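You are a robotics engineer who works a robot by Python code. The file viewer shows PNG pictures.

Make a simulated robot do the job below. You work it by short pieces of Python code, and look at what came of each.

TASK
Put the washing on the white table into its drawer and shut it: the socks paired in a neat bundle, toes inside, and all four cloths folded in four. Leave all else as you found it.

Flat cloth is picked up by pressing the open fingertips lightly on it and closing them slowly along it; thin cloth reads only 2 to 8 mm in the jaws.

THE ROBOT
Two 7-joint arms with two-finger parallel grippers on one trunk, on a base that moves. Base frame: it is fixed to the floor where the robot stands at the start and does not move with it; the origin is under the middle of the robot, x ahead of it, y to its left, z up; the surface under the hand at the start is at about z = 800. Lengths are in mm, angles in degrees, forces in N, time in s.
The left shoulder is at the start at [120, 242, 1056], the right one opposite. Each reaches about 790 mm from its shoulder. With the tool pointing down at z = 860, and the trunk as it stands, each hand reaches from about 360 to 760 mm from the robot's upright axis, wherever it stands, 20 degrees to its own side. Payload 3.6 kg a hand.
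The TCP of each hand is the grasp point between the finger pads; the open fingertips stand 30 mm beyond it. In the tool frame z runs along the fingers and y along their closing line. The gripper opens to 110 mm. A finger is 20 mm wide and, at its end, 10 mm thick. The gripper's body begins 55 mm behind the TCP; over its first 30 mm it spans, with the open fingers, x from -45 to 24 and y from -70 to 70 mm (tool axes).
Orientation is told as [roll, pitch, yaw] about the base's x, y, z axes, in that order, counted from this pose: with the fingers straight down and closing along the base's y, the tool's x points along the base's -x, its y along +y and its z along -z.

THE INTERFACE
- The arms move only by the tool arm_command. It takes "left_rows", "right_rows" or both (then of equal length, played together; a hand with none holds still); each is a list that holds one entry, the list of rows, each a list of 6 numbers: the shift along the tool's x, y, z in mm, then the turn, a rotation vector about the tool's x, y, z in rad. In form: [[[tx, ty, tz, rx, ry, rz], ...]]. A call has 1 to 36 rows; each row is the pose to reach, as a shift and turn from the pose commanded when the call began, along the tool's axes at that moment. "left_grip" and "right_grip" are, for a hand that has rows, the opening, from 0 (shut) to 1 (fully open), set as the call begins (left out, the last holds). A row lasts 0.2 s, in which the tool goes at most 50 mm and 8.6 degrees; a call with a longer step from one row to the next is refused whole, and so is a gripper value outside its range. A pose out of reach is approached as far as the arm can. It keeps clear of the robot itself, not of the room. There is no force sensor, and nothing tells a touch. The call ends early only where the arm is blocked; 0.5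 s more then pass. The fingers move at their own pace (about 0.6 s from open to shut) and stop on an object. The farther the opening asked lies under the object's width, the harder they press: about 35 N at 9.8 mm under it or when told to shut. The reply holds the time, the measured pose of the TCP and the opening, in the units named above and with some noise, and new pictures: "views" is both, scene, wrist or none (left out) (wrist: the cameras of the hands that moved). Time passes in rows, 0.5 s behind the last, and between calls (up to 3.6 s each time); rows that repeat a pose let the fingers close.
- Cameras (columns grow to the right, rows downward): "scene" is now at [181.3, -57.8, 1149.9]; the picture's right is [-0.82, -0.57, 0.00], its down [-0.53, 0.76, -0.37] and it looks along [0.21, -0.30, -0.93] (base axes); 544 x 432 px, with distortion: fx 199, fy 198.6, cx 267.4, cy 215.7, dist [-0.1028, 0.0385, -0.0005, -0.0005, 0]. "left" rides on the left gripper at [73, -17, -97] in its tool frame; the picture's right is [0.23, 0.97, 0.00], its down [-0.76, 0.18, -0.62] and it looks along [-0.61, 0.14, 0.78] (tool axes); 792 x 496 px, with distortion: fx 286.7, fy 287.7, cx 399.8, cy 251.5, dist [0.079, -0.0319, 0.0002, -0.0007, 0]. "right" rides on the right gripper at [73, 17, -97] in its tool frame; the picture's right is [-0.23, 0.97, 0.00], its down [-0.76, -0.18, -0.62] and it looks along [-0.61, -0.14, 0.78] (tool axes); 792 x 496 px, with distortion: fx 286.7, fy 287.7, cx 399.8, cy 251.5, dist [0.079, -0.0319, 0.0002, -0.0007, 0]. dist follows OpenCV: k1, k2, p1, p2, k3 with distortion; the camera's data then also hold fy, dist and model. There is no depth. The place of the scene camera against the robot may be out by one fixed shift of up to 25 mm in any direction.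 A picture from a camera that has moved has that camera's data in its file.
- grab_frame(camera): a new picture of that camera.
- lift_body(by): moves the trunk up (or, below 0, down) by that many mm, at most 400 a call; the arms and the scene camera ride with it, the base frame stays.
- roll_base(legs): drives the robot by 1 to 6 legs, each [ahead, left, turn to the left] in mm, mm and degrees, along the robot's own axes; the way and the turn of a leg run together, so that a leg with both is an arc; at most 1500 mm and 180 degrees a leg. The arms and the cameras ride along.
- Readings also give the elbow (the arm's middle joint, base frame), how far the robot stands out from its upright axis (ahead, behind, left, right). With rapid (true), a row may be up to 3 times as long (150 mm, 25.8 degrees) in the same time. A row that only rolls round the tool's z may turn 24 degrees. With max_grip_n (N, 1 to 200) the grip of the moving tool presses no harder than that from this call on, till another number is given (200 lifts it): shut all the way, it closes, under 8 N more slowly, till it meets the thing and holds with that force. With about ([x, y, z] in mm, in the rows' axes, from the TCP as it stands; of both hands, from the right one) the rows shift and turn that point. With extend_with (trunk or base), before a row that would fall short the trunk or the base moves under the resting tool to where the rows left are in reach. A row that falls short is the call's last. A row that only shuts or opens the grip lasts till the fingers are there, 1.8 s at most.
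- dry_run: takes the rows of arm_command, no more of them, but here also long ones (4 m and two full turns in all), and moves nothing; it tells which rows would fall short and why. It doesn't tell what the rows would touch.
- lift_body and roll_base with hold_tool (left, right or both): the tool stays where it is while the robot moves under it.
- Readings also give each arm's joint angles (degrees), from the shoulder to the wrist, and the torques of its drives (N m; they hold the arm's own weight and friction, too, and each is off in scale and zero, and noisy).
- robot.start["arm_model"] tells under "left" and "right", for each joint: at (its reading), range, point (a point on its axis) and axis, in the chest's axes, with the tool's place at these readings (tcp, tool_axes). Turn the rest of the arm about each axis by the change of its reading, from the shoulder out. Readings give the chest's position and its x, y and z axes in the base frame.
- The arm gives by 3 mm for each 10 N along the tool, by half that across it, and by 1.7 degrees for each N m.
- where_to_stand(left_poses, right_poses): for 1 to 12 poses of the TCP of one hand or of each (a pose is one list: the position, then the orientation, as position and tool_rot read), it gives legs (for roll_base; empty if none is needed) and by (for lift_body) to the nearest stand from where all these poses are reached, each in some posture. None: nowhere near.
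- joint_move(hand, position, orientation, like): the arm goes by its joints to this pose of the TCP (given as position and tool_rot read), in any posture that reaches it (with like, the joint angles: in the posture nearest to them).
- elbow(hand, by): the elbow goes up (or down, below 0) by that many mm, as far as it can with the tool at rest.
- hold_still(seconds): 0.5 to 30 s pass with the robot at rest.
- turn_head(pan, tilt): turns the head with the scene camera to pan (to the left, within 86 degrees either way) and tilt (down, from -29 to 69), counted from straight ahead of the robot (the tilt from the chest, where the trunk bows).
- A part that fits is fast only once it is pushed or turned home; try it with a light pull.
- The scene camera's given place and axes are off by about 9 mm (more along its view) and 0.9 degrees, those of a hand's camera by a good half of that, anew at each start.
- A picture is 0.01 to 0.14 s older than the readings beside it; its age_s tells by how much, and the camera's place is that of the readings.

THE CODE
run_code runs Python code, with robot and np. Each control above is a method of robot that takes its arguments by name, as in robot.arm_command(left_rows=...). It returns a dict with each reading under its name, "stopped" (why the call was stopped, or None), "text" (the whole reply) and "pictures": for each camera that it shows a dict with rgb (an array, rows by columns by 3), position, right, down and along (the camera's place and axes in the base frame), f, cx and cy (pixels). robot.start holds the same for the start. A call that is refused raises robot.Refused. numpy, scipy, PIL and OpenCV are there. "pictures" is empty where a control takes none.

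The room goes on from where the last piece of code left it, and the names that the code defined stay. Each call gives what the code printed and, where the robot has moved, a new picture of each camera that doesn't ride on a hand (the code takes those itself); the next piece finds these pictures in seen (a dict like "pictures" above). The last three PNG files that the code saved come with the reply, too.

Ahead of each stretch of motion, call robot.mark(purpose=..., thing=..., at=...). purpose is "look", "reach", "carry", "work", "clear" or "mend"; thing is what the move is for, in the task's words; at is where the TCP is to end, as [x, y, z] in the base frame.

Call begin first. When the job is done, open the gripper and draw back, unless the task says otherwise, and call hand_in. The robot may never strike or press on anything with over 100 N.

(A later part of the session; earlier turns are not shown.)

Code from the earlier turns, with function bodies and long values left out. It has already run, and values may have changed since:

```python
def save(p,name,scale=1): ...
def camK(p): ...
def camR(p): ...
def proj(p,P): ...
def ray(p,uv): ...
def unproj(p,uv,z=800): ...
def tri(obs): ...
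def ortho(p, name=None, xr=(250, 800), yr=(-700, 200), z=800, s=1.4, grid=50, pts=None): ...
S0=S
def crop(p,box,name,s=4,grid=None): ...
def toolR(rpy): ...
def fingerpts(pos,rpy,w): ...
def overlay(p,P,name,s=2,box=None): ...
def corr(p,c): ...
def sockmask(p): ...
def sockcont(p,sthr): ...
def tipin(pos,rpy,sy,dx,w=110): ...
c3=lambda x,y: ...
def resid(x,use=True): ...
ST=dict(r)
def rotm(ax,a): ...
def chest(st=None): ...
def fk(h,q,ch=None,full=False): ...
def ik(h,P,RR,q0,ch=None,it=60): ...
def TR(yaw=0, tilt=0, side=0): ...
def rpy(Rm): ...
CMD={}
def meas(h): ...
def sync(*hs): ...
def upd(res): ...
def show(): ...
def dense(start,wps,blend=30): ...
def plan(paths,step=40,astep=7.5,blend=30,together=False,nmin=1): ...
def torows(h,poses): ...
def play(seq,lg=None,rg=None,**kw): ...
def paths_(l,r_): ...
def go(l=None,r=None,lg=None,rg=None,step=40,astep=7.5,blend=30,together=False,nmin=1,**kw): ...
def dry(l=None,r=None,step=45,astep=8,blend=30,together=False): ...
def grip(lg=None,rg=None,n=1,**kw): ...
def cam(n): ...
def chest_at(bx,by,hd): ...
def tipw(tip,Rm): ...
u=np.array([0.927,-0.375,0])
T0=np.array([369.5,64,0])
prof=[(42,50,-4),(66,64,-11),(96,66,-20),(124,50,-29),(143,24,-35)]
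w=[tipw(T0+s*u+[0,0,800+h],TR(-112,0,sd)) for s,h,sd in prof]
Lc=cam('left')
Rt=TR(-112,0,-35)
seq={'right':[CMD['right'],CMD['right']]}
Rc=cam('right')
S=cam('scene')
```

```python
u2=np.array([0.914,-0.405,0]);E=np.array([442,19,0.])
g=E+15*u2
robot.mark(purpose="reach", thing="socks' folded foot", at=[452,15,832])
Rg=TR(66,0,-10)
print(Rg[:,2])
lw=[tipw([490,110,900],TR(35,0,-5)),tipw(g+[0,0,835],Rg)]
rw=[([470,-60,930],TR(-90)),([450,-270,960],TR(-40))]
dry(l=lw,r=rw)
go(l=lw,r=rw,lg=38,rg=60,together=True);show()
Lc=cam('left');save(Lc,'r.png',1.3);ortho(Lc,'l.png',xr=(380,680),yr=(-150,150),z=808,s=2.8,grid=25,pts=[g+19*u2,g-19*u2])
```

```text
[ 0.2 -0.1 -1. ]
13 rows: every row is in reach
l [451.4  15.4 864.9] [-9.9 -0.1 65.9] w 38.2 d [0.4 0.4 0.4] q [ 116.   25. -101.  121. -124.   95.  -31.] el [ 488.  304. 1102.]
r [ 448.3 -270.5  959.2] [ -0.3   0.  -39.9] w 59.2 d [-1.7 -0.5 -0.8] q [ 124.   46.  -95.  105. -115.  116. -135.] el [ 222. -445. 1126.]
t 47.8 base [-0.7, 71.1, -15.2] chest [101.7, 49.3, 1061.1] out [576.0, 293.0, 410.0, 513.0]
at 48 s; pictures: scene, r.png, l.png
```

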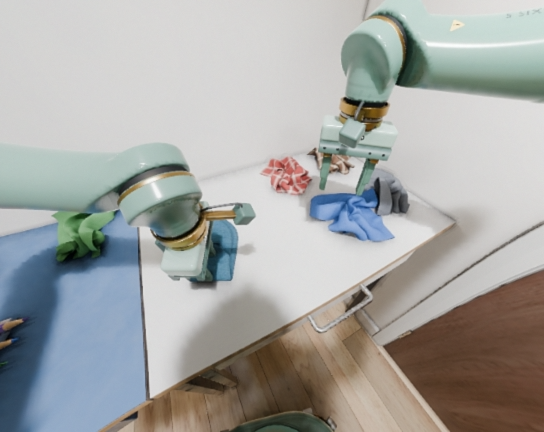

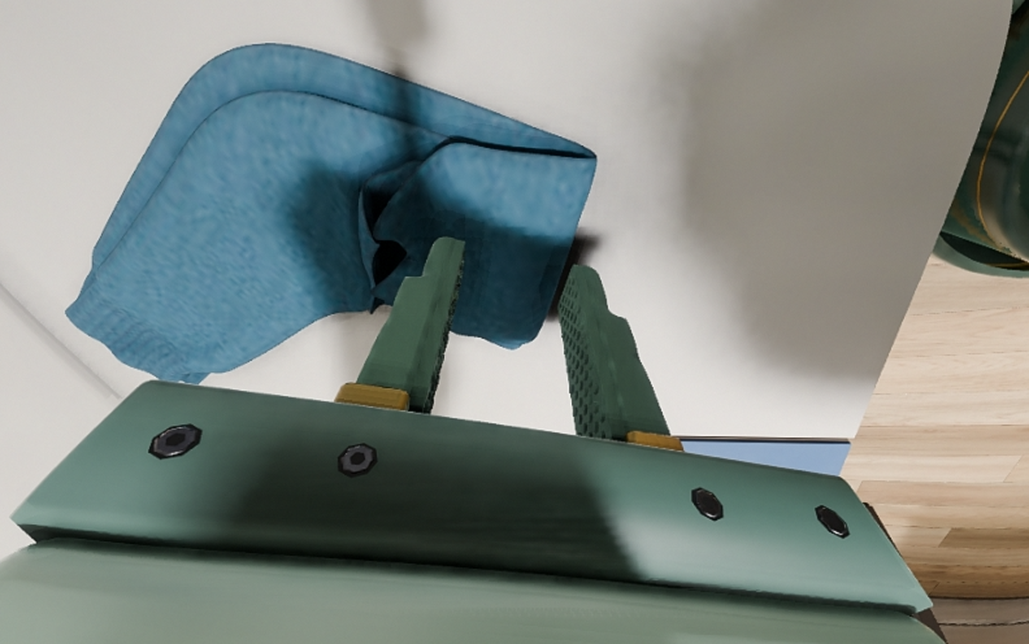

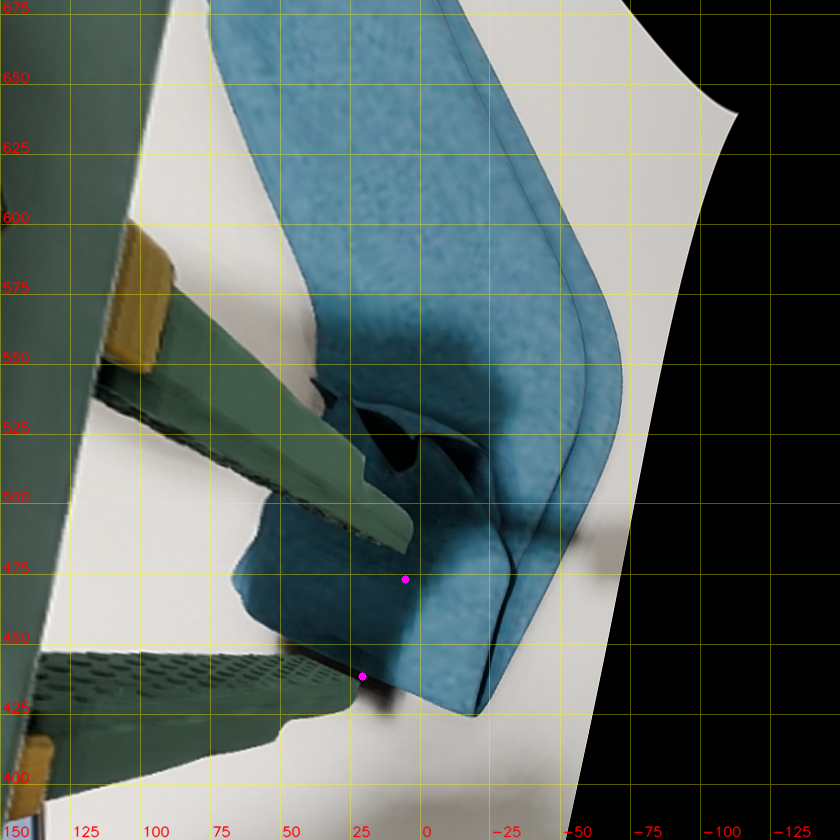

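```python
g=E+13*u2
go(l=[tipw(g+[0,0,802.8],Rg)],step=12);show()
grip(lg=0,max_grip_n=25);show()
robot.mark(purpose="work", thing="socks' folded foot", at=[628,22,852])
go(l=[tipw(g+[3,-1,835],TR(68,0,-6))],step=14);show()
Lc=cam('left');save(Lc,'l.png',1.3);S=cam('scene');crop(S,(120,180,300,350),'s.png',5)
```

```text
l [448.5  16.6 835.5] [-9.8 -0.2 66.2] w 38.3 d [-0.6  0.7  3.2] q [ 113.   25. -104.  121. -128.   93.  -29.] el [ 492.  302. 1082.]
r [ 447.8 -270.3  959.5] [ -0.3   0.  -39.9] w 59.2 d [-2.2 -0.3 -0.5] q [ 124.   46.  -95.  105. -115.  116. -135.] el [ 222. -445. 1126.]
t 49.0 base [-0.7, 71.1, -15.2] chest [98.8, 48.3, 1061.9] out [575.0, 293.0, 409.0, 513.0]
l [449.2  14.9 834.3] [-10.1   0.1  66.1] w 6.2 d [ 0.1 -1.   2. ] q [ 113.   25. -103.  121. -128.   92.  -28.] el [ 495.  303. 1085.]
r [ 448.  -270.4  959.3] [ -0.3   0.  -39.9] w 59.2 d [-2.  -0.4 -0.7] q [ 124.   46.  -95.  105. -115.  116. -135.] el [ 222. -445. 1126.]
t 51.1 base [-0.7, 71.1, -15.3] chest [99.2, 48.1, 1061.7] out [576.0, 293.0, 411.0, 513.0]
l [455.4  14.2 865.2] [-5.9  0.1 67.9] w 6.1 d [1.4 0.3 0.4] q [ 116.   25. -100.  118. -120.   96.  -33.] el [ 488.  301. 1099.]
r [ 448.3 -270.4  959.3] [ -0.3   0.  -39.9] w 59.2 d [-1.7 -0.4 -0.7] q [ 124.   46.  -95.  105. -115.  116. -135.] el [ 222. -445. 1126.]
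t 52.3 base [-0.7, 71.1, -15.2] chest [100.5, 47.9, 1061.2] out [576.0, 293.0, 407.0, 513.0]
at 52 s; pictures: scene, l.png, s.png
```

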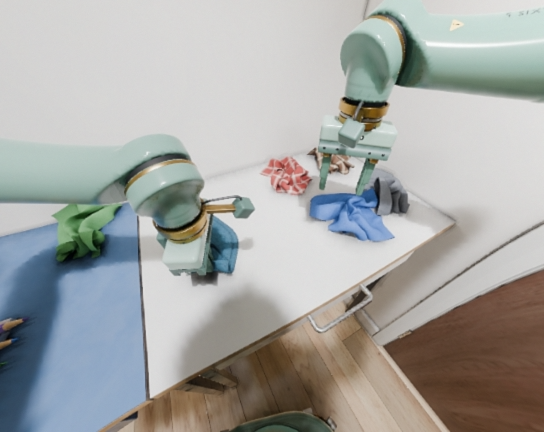

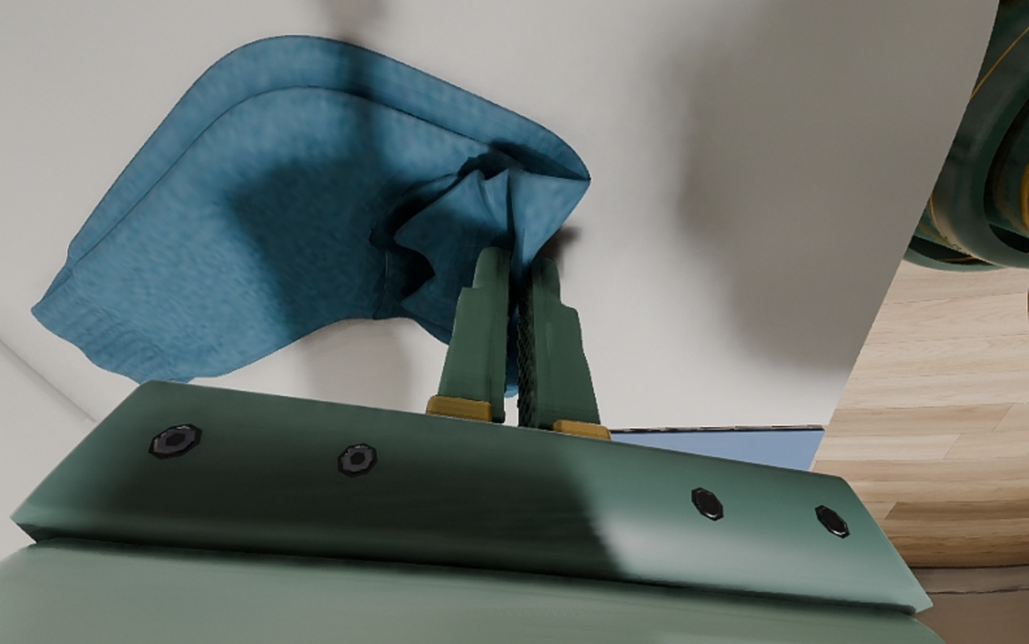

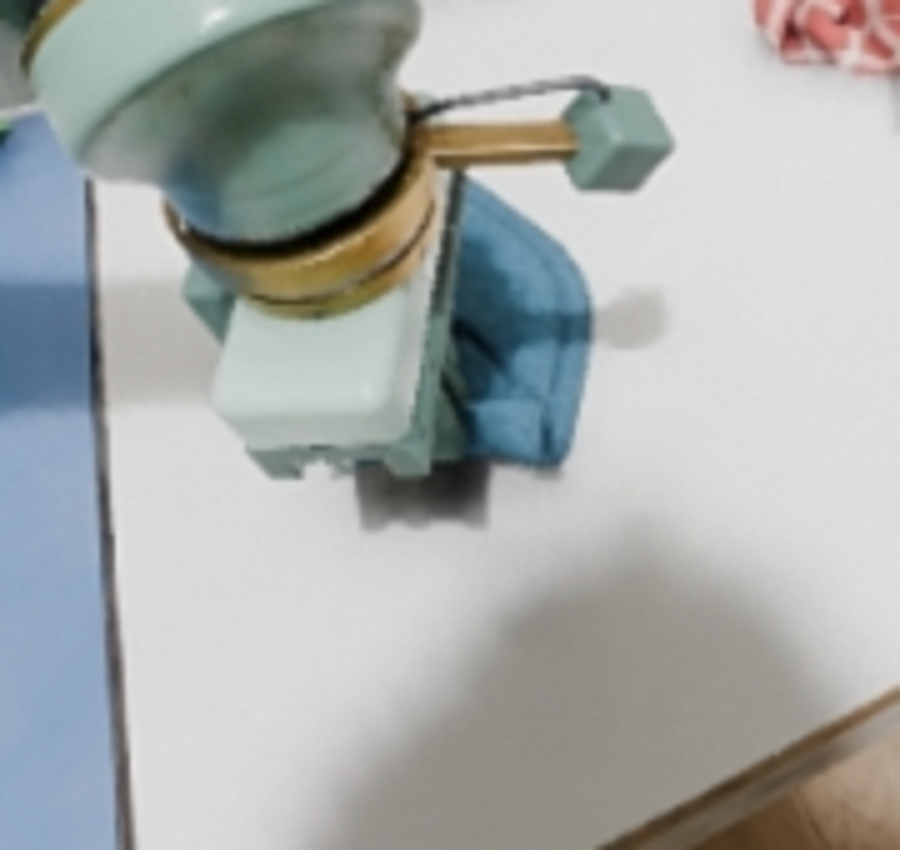

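```python
prof=[(484,5,870,74,0),(528,-4,895,85,8),(574,-3,893,97,16),(612,6,866,108,23),(636,15,828,114,28)]
w=[tipw([x,y,z],TR(yw,0,sd)) for x,y,z,yw,sd in prof]
dry(l=w)
go(l=w,step=20);show()
Lc=cam('left');save(Lc,'l.png',1.3);S=cam('scene');crop(S,(120,160,300,330),'s.png',5)
```

```text
9 rows: every row is in reach
l [646.2  21.8 854.7] [ 27.9  -0.2 114. ] w 6.0 d [-2.7  1.1  0.2] q [ 107.   10. -102.   35.  -95.  118.  -66.] el [ 490.  219. 1053.]
r [ 448.4 -270.5  959.2] [ -0.4  -0.1 -40. ] w 59.2 d [-1.6 -0.5 -0.8] q [ 124.   46.  -95.  105. -115.  116. -135.] el [ 222. -445. 1126.]
t 55.7 base [-0.7, 71.1, -15.2] chest [100.5, 47.9, 1061.2] out [762.0, 293.0, 335.0, 513.0]
at 56 s; pictures: scene, l.png, s.png
```

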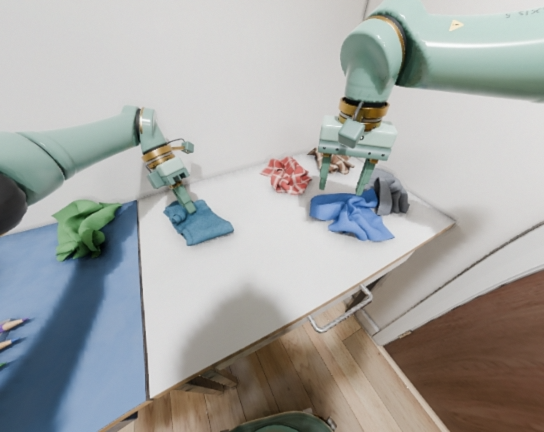

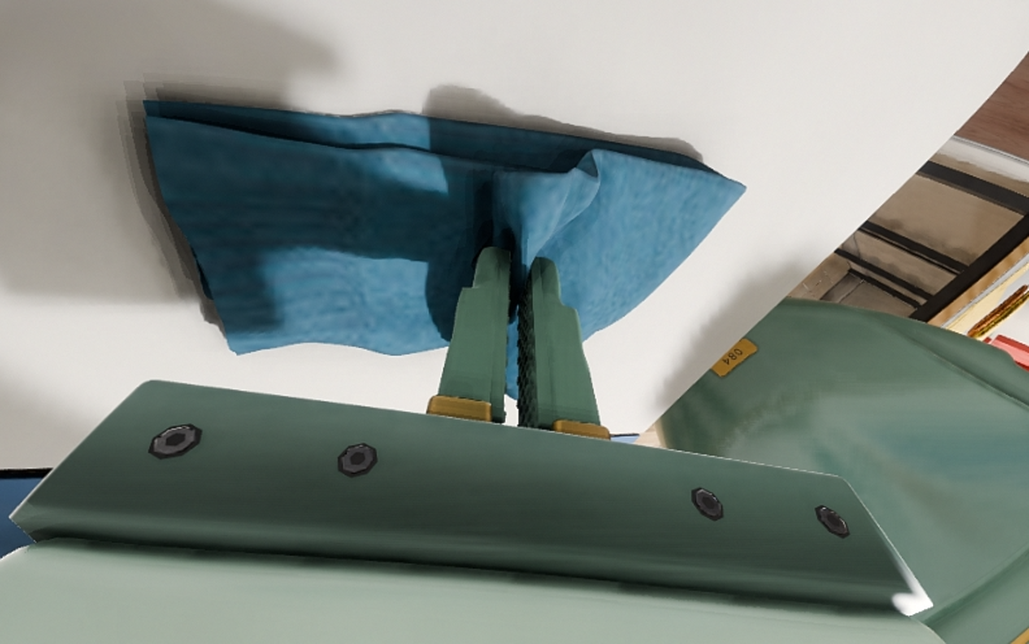

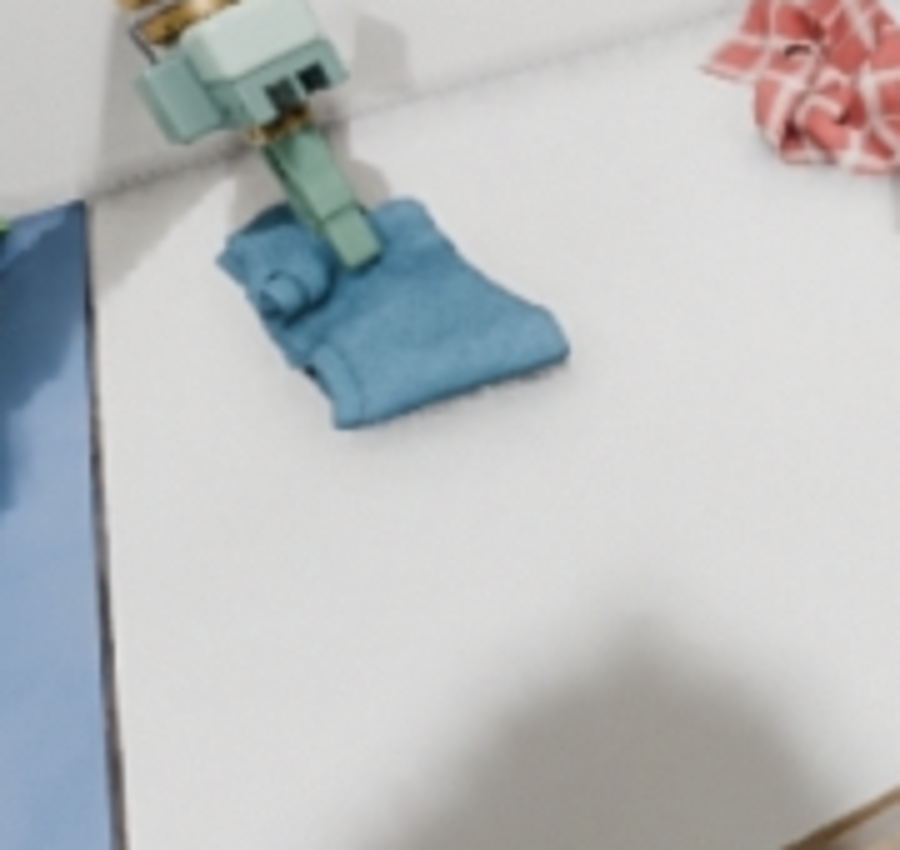

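```python
robot.mark(purpose="clear", thing="socks' folded foot", at=[690,38,890])
w=[tipw([650,21,836],TR(114,0,26)),tipw([668,28,858],TR(114,0,14)),tipw([692,38,860],TR(114,0,0))]
dry(l=w)
seq={'left':[CMD['left']]*2+plan({'left':w},step=20)['left']}
play(seq,lg=34);show()
Lc=cam('left');save(Lc,'r.png',1.3);ortho(Lc,'l.png',xr=(520,840),yr=(-130,170),z=804,s=2.8,grid=25);S=cam('scene');crop(S,(120,160,300,330),'s.png',5)
```

```text
5 rows: every row is in reach
l [691.6  36.9 889.1] [  0.    0.  114.1] w 33.9 d [-0.4 -1.1 -0.9] q [ 115.   14. -106.   52. -107.  103.  -46.] el [ 487.  243. 1098.]
r [ 448.3 -270.4  959.1] [ -0.4   0.  -40. ] w 59.2 d [-1.7 -0.4 -0.9] q [ 124.   46.  -95.  105. -115.  116. -135.] el [ 222. -445. 1126.]
t 58.1 base [-0.7, 71.1, -15.2] chest [100.4, 47.9, 1061.2] out [762.0, 293.0, 365.0, 513.0]
at 58 s; pictures: scene, r.png, l.png, s.png
```

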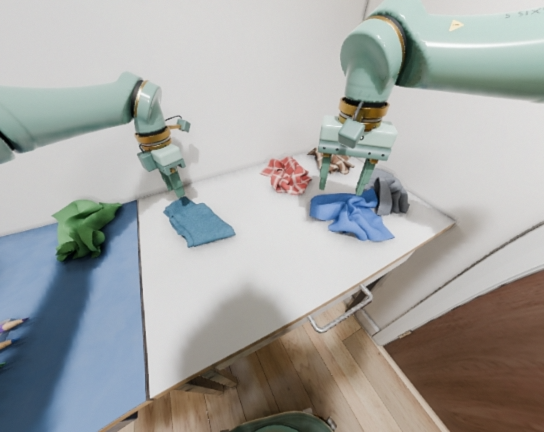

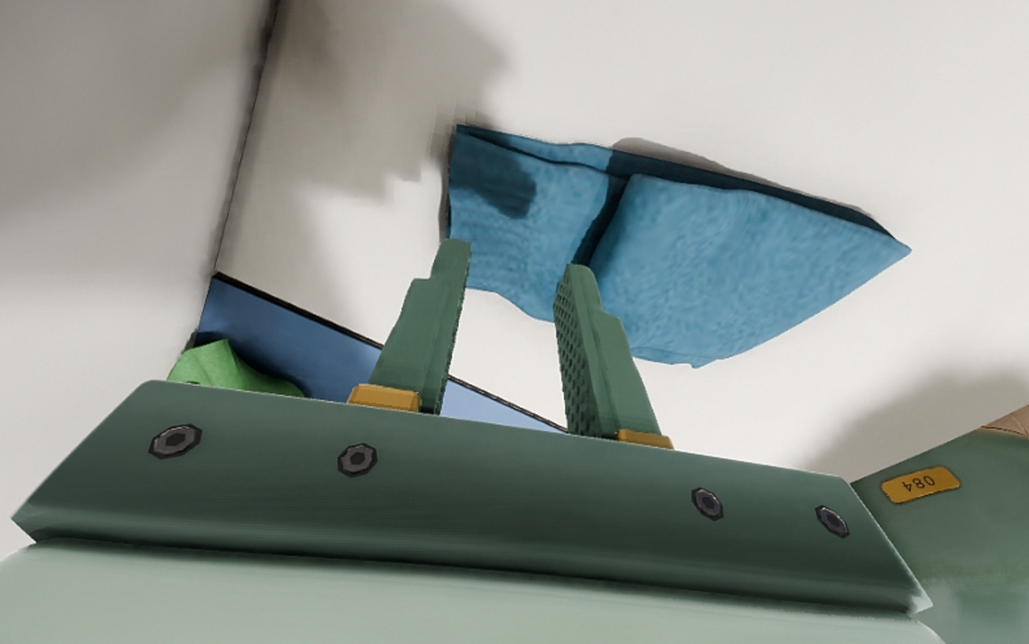

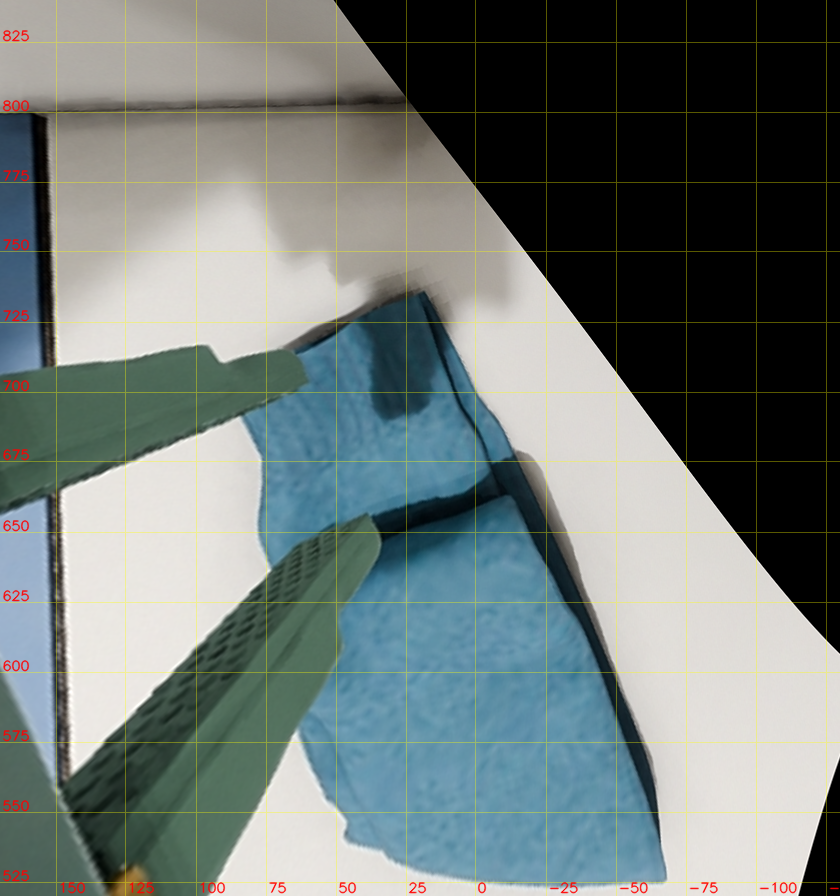

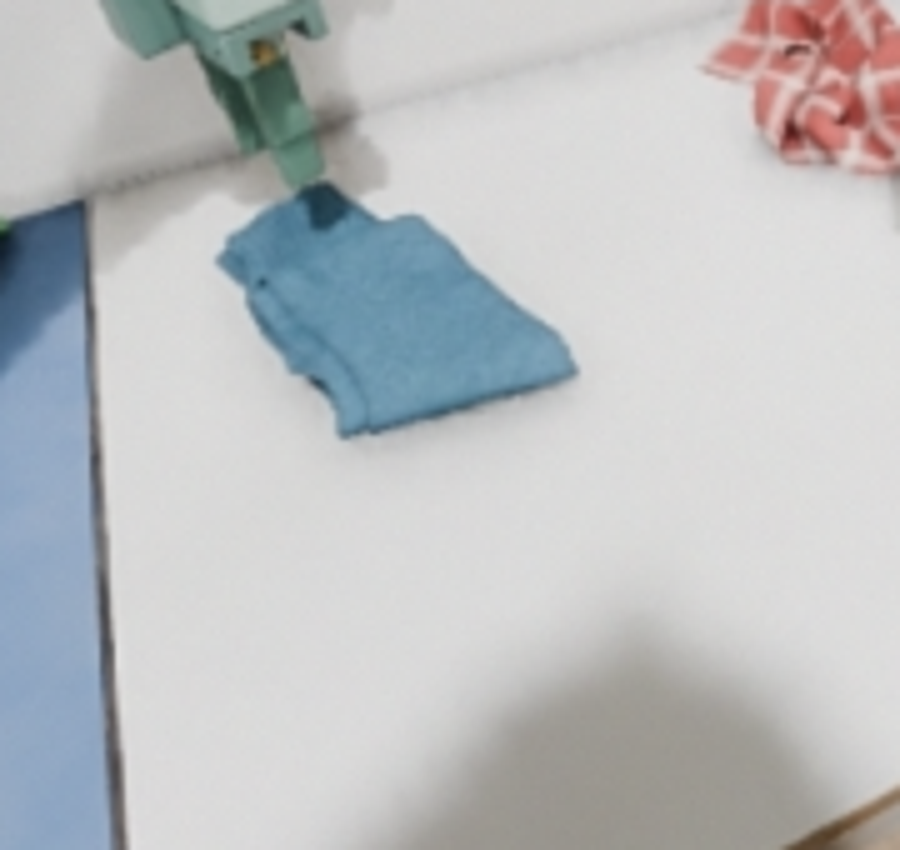

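```python
u3=np.array([0.89,0.455,0]);E=np.array([718,53,0.]);g=E-15*u3
robot.mark(purpose="reach", thing="socks' cuffs", at=[707,47,831])
Rg=TR(117,0,5)
dry(l=[tipw(g+[0,0,825],Rg),tipw(g+[0,0,800.3],Rg)])
go(l=[tipw(g+[0,0,825],Rg),tipw(g+[0,0,800.3],Rg)],lg=32,step=[20,11],blend=10);show()
grip(lg=0,max_grip_n=25);show()
robot.mark(purpose="work", thing="socks' cuffs", at=[606,3,855])
go(l=[tipw(g-4*u3+[0,0,828],TR(117,0,0))],step=14);show()
Lc=cam('left');save(Lc,'l.png',1.3);S=cam('scene');crop(S,(120,160,300,330),'s.png',5)
```

```text
2 rows: every row is in reach
l [705.2  47.8 832.5] [  5.   -0.1 117.2] w 31.8 d [-1.8  0.4  2.3] q [ 108.   11. -105.   39. -104.  101.  -53.] el [ 488.  225. 1059.]
r [ 448.1 -270.3  959.3] [ -0.3  -0.2 -40. ] w 59.2 d [-1.9 -0.3 -0.7] q [ 124.   46.  -95.  105. -115.  116. -135.] el [ 222. -445. 1126.]
t 59.6 base [-0.7, 71.1, -15.2] chest [100.0, 48.0, 1061.4] out [784.0, 293.0, 343.0, 513.0]
l [705.8  47.2 834. ] [  5.4  -0.2 117.2] w 7.1 d [-1.2 -0.2  3.8] q [ 108.   11. -105.   38. -104.  101.  -53.] el [ 489.  223. 1056.]
r [ 448.  -270.4  959.3] [ -0.3  -0.2 -40. ] w 59.2 d [-2.  -0.4 -0.7] q [ 124.   46.  -95.  105. -115.  116. -135.] el [ 222. -445. 1126.]
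t 60.7 base [-0.6, 71.1, -15.3] chest [100.1, 47.9, 1061.3] out [784.0, 293.0, 343.0, 513.0]
l [700.8  45.4 856.6] [  0.3   0.  117.1] w 7.0 d [-0.3  1.  -1.4] q [ 112.   14. -106.   49. -107.  100.  -45.] el [ 492.  244. 1079.]
r [ 448.4 -270.4  959.2] [ -0.3  -0.1 -40.1] w 59.2 d [-1.6 -0.4 -0.8] q [ 124.   46.  -95.  105. -115.  116. -135.] el [ 222. -445. 1126.]
t 61.9 base [-0.7, 71.1, -15.2] chest [100.6, 48.0, 1061.2] out [772.0, 293.0, 363.0, 513.0]
at 62 s; pictures: scene, l.png, s.png
```

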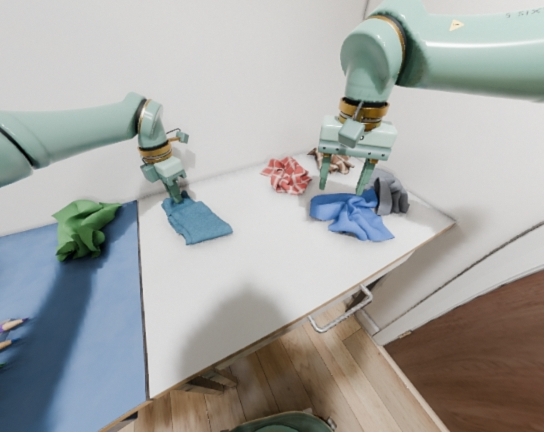

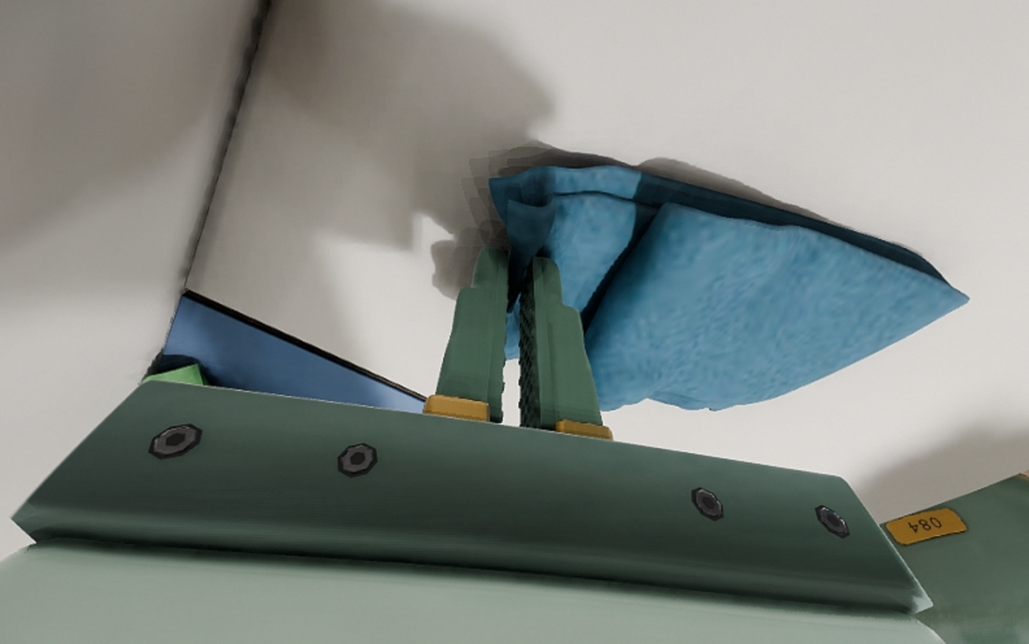

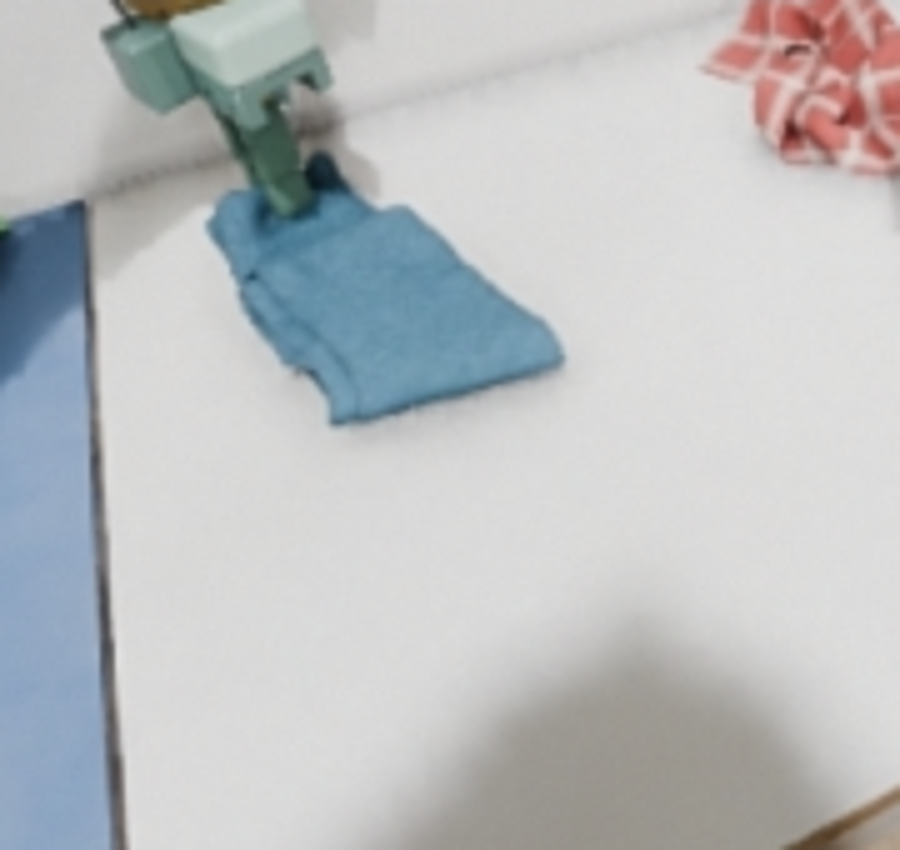

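```python
H=np.array([660,27,0.])
prof=[(24,848,-8),(-6,853,-18),(-36,843,-28),(-56,829,-35)]
w=[tipw(H+s*u3+[0,0,z],TR(117,0,sd)) for s,z,sd in prof]
go(l=w,step=18);show()
Lc=cam('left');save(Lc,'l.png',1.3);S=cam('scene');crop(S,(120,160,300,330),'s.png',5)
```

```text
l [594.2  -4.7 853.5] [-34.9   0.1 116.9] w 6.2 d [-0.6  1.6 -0.1] q [ 122.    7. -118.   92. -136.  102.    6.] el [ 482.  214. 1123.]
r [ 448.3 -270.4  959.3] [ -0.3  -0.1 -40.1] w 59.2 d [-1.7 -0.4 -0.7] q [ 124.   46.  -95.  105. -115.  116. -135.] el [ 222. -445. 1126.]
t 64.0 base [-0.7, 71.1, -15.2] chest [100.4, 47.9, 1061.2] out [626.0, 293.0, 322.0, 513.0]
at 64 s; pictures: scene, l.png, s.png
```

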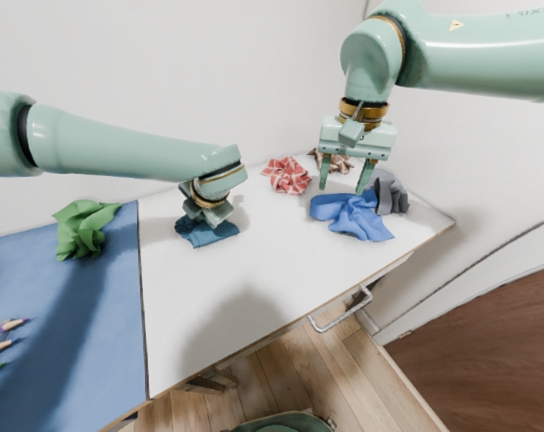

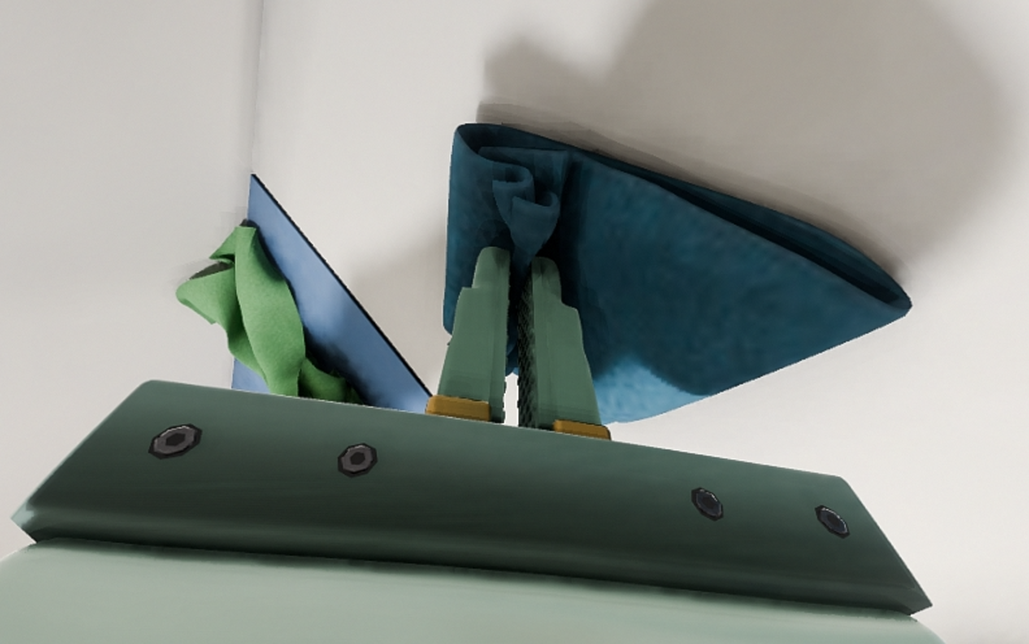

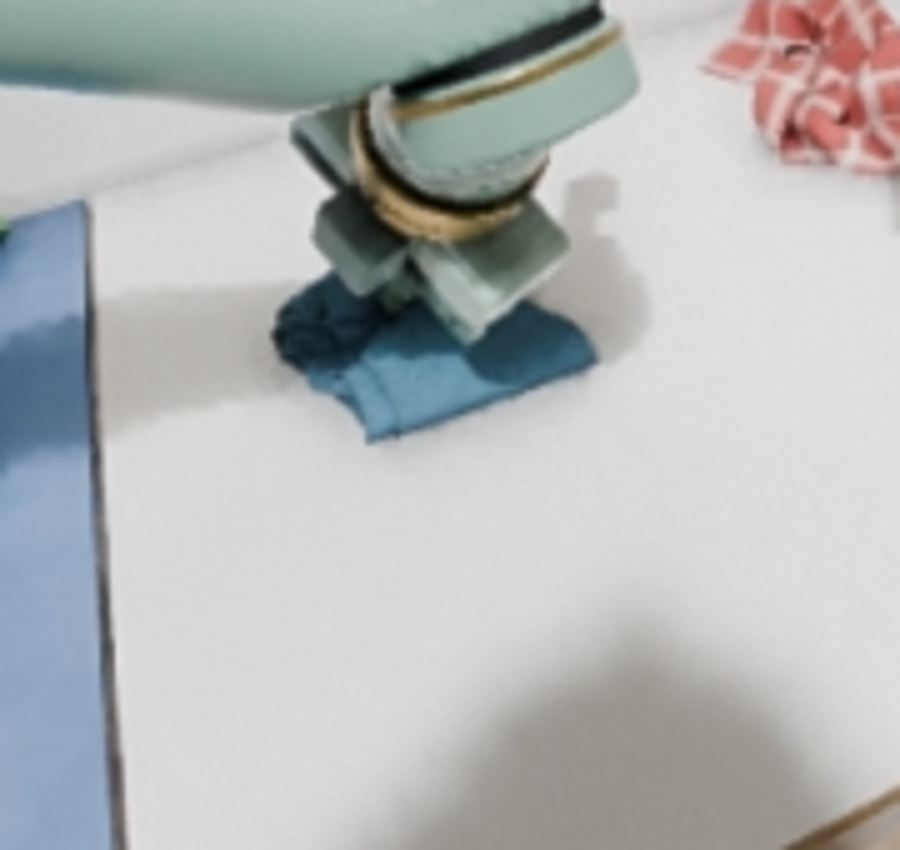

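```python
robot.mark(purpose="clear", thing="socks' cuffs", at=[540,20,930])
prof=[(-82,831,-24),(-112,829,-8)]
w=[tipw(H+s*u3+[0,0,z],TR(117,0,sd)) for s,z,sd in prof]+[([545,25,935],TR(100,0,0))]
seq={'left':[CMD['left']]*2+plan({'left':w},step=[14,14,30],blend=15)['left']}
play(seq,lg=22);show()
Lc=cam('left');save(Lc,'r.png',1.3);ortho(Lc,'l.png',xr=(450,750),yr=(-150,150),z=812,s=2.8,grid=25);S=cam('scene');crop(S,(120,160,300,330),'s.png',5)
```

```text
l [545.2  25.2 935.7] [  0.1   0.  100. ] w 21.9 d [0.2 0.2 0.7] q [ 124.   25. -101.   95. -107.  103.  -29.] el [ 481.  307. 1142.]
r [ 448.3 -270.4  959.1] [ -0.3   0.  -40.1] w 59.2 d [-1.7 -0.4 -0.9] q [ 124.   46.  -95.  105. -115.  116. -135.] el [ 222. -445. 1126.]
t 66.7 base [-0.7, 71.1, -15.3] chest [100.5, 48.0, 1061.2] out [609.0, 293.0, 416.0, 513.0]
at 67 s; pictures: scene, r.png, l.png, s.png
```

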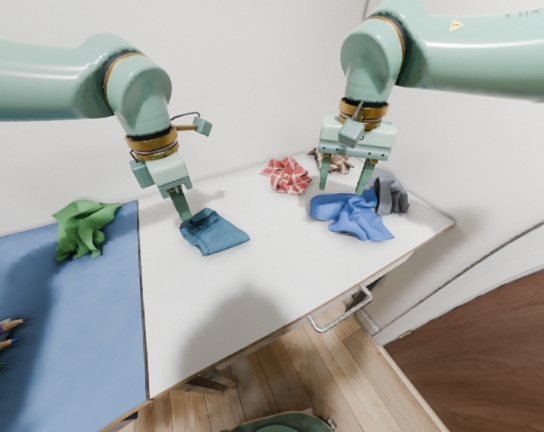

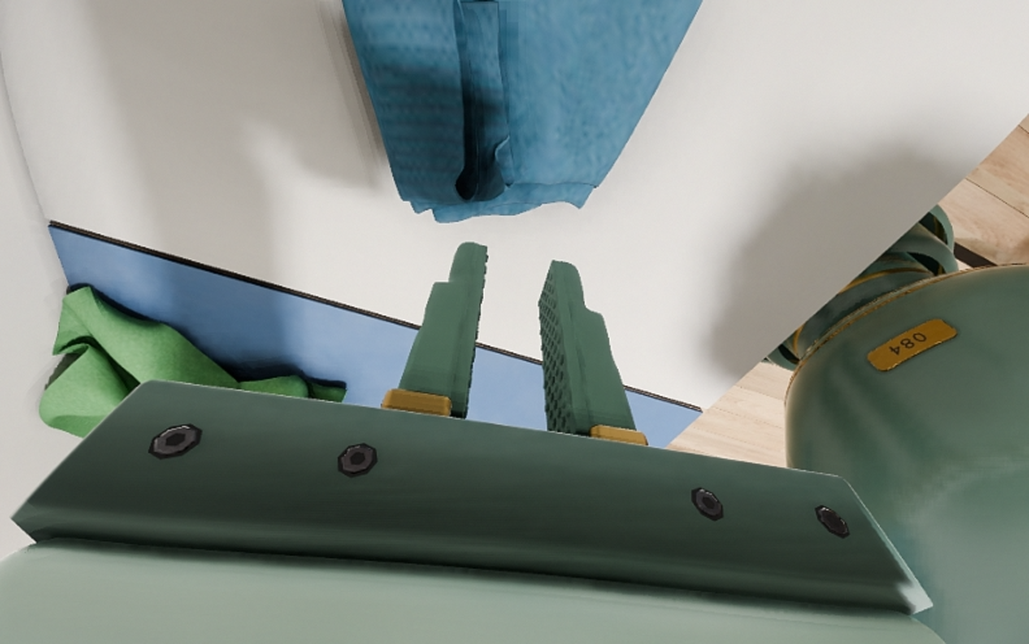

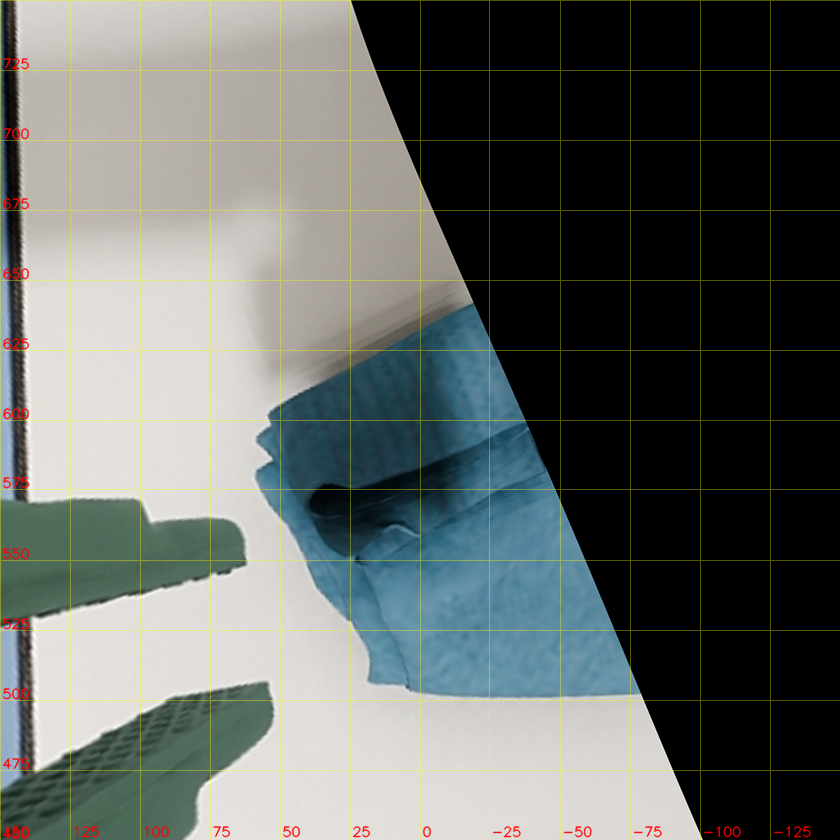

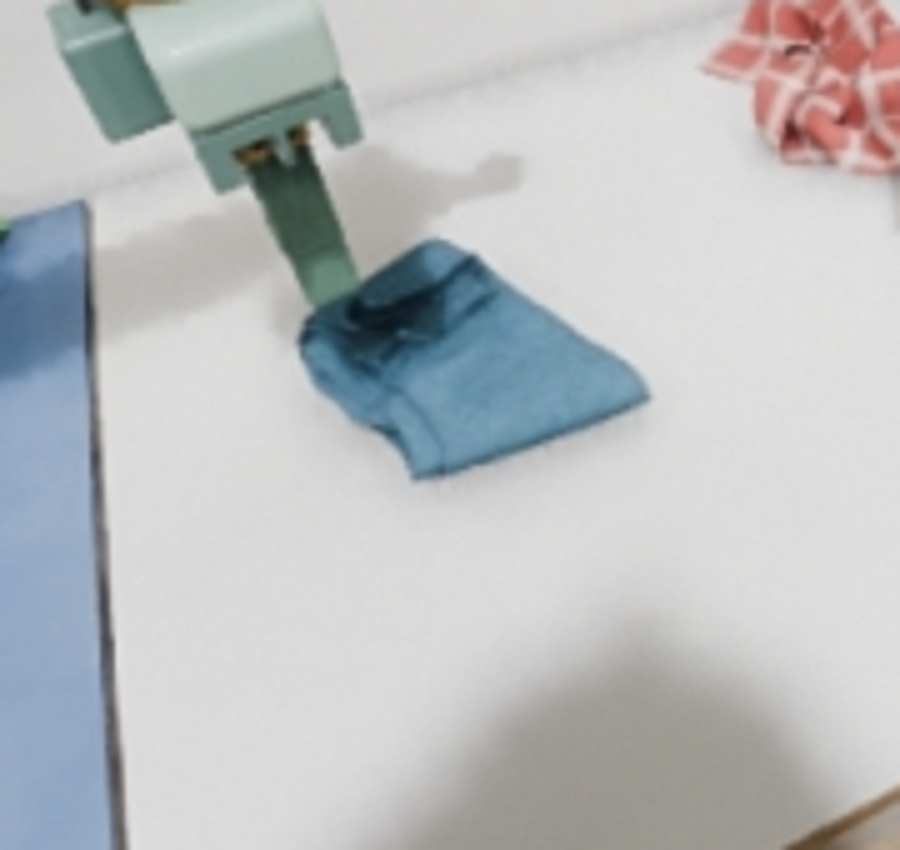

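```python
LOG=[]
_cam=cam
def cam(n):
    q=_cam(n);q['name']=n;q['t']=ST['time'];q['st']=dict(ST);LOG.append(q);return q
La=cam('left')
def base_to(x,y,hd,**kw):
    bx,by,bh=ST['robot x, y, heading'];a=np.radians((bh+hd)/2);dx,dy=x-bx,y-by
    res=upd(robot.roll_base(legs=[[float(dx*np.cos(a)+dy*np.sin(a)),float(-dx*np.sin(a)+dy*np.cos(a)),float(hd-bh)]],**kw));sync();return res
robot.mark(purpose="reach", thing="drawer handle", at=[275,-225,760])
base_to(-105,25,0);show()
S=cam('scene');Lc=cam('left');Rc=cam('right');save(S,'s.png',2.4);save(Lc,'l.png',1.3);save(Rc,'r.png',1.3)
```

```text
l [435.6 128.  935. ] [  0.1  -0.3 115.8] w 21.9 d [0. 0. 0.] q [ 124.   25. -101.   95. -107.  103.  -29.] el [ 296.  386. 1140.]
r [ 420.6 -181.4  960.1] [ -0.4   0.  -24.5] w 59.2 d [0. 0. 0.] q [ 124.   46.  -95.  105. -115.  116. -135.] el [ 251. -413. 1121.]
t 68.1 base [-105.6, 27.3, 0.5] chest [2.3, 30.3, 1061.7] out [611.0, 325.0, 415.0, 513.0]
at 68 s; pictures: scene, s.png, l.png, r.png
```

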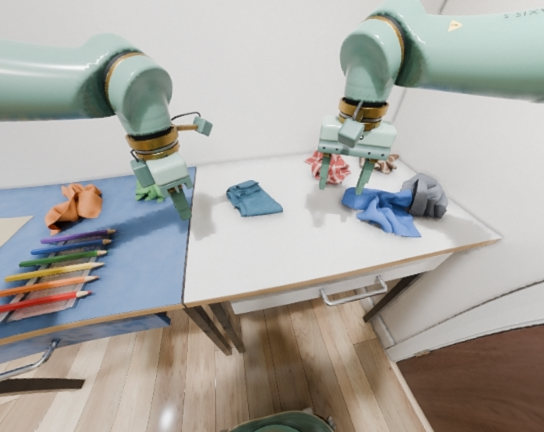

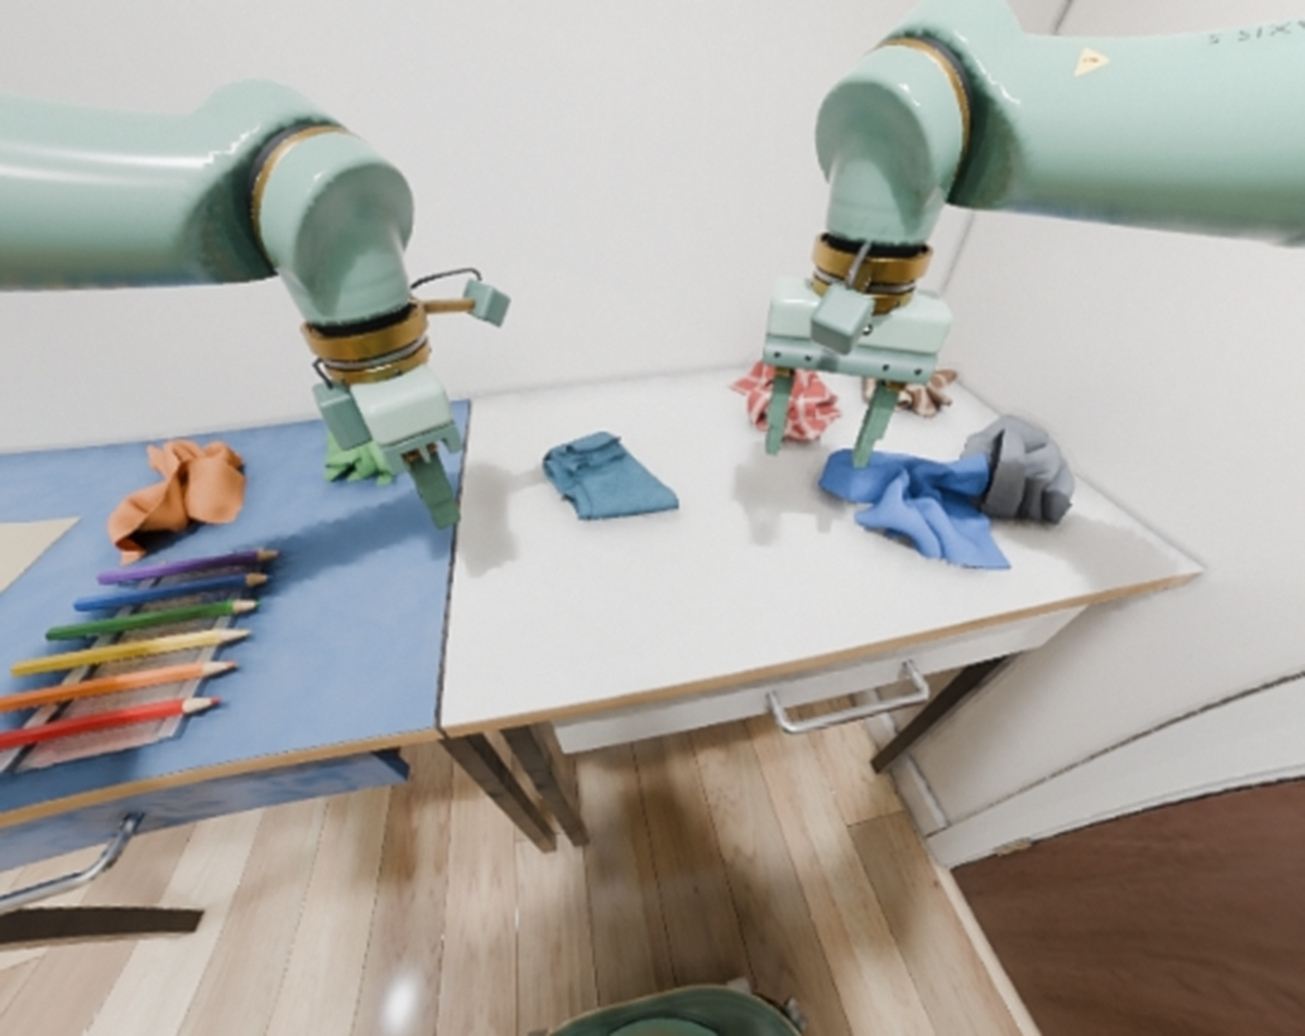

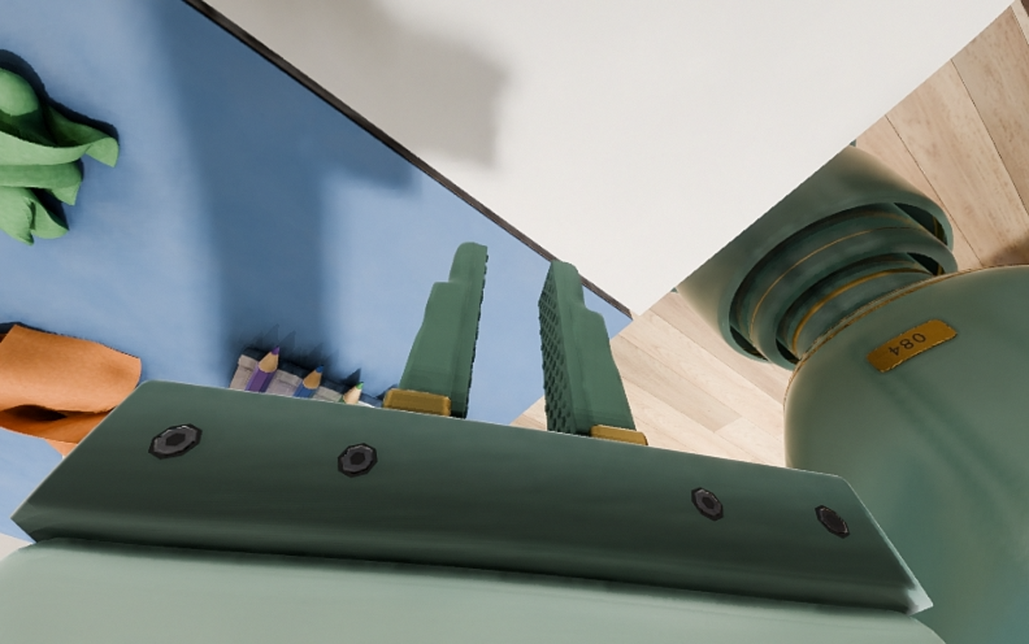

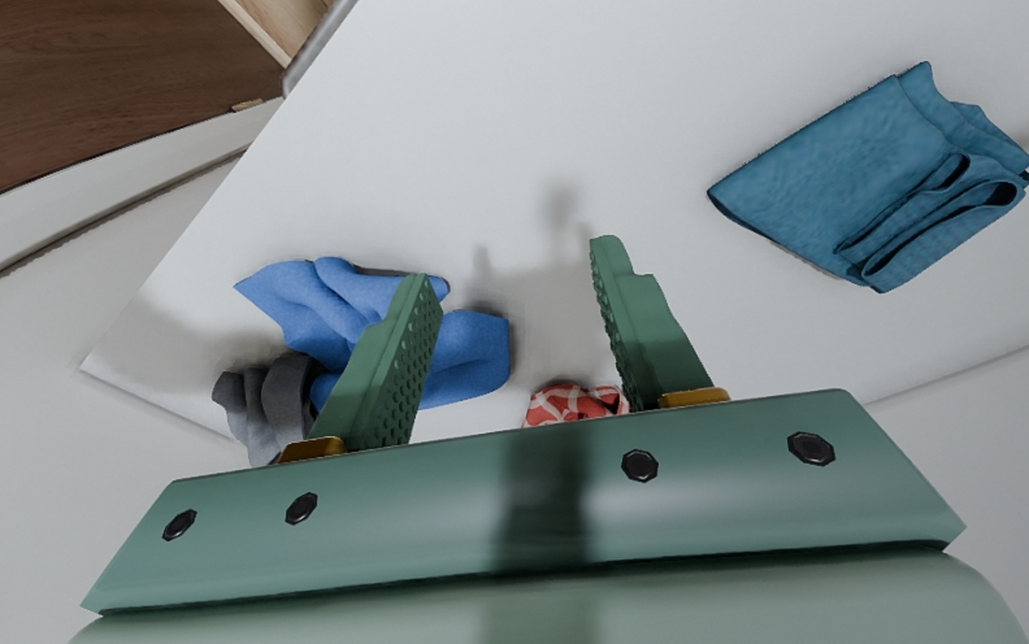

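```python
crop(Rc,(530,30,792,240),'a.png',4.5)
crop(S,(210,235,470,330),'b.png',5,10)
crop(S0,(300,295,430,375),'c.png',8,10)
```

```text
at 68 s; pictures: a.png, b.png, c.png
```

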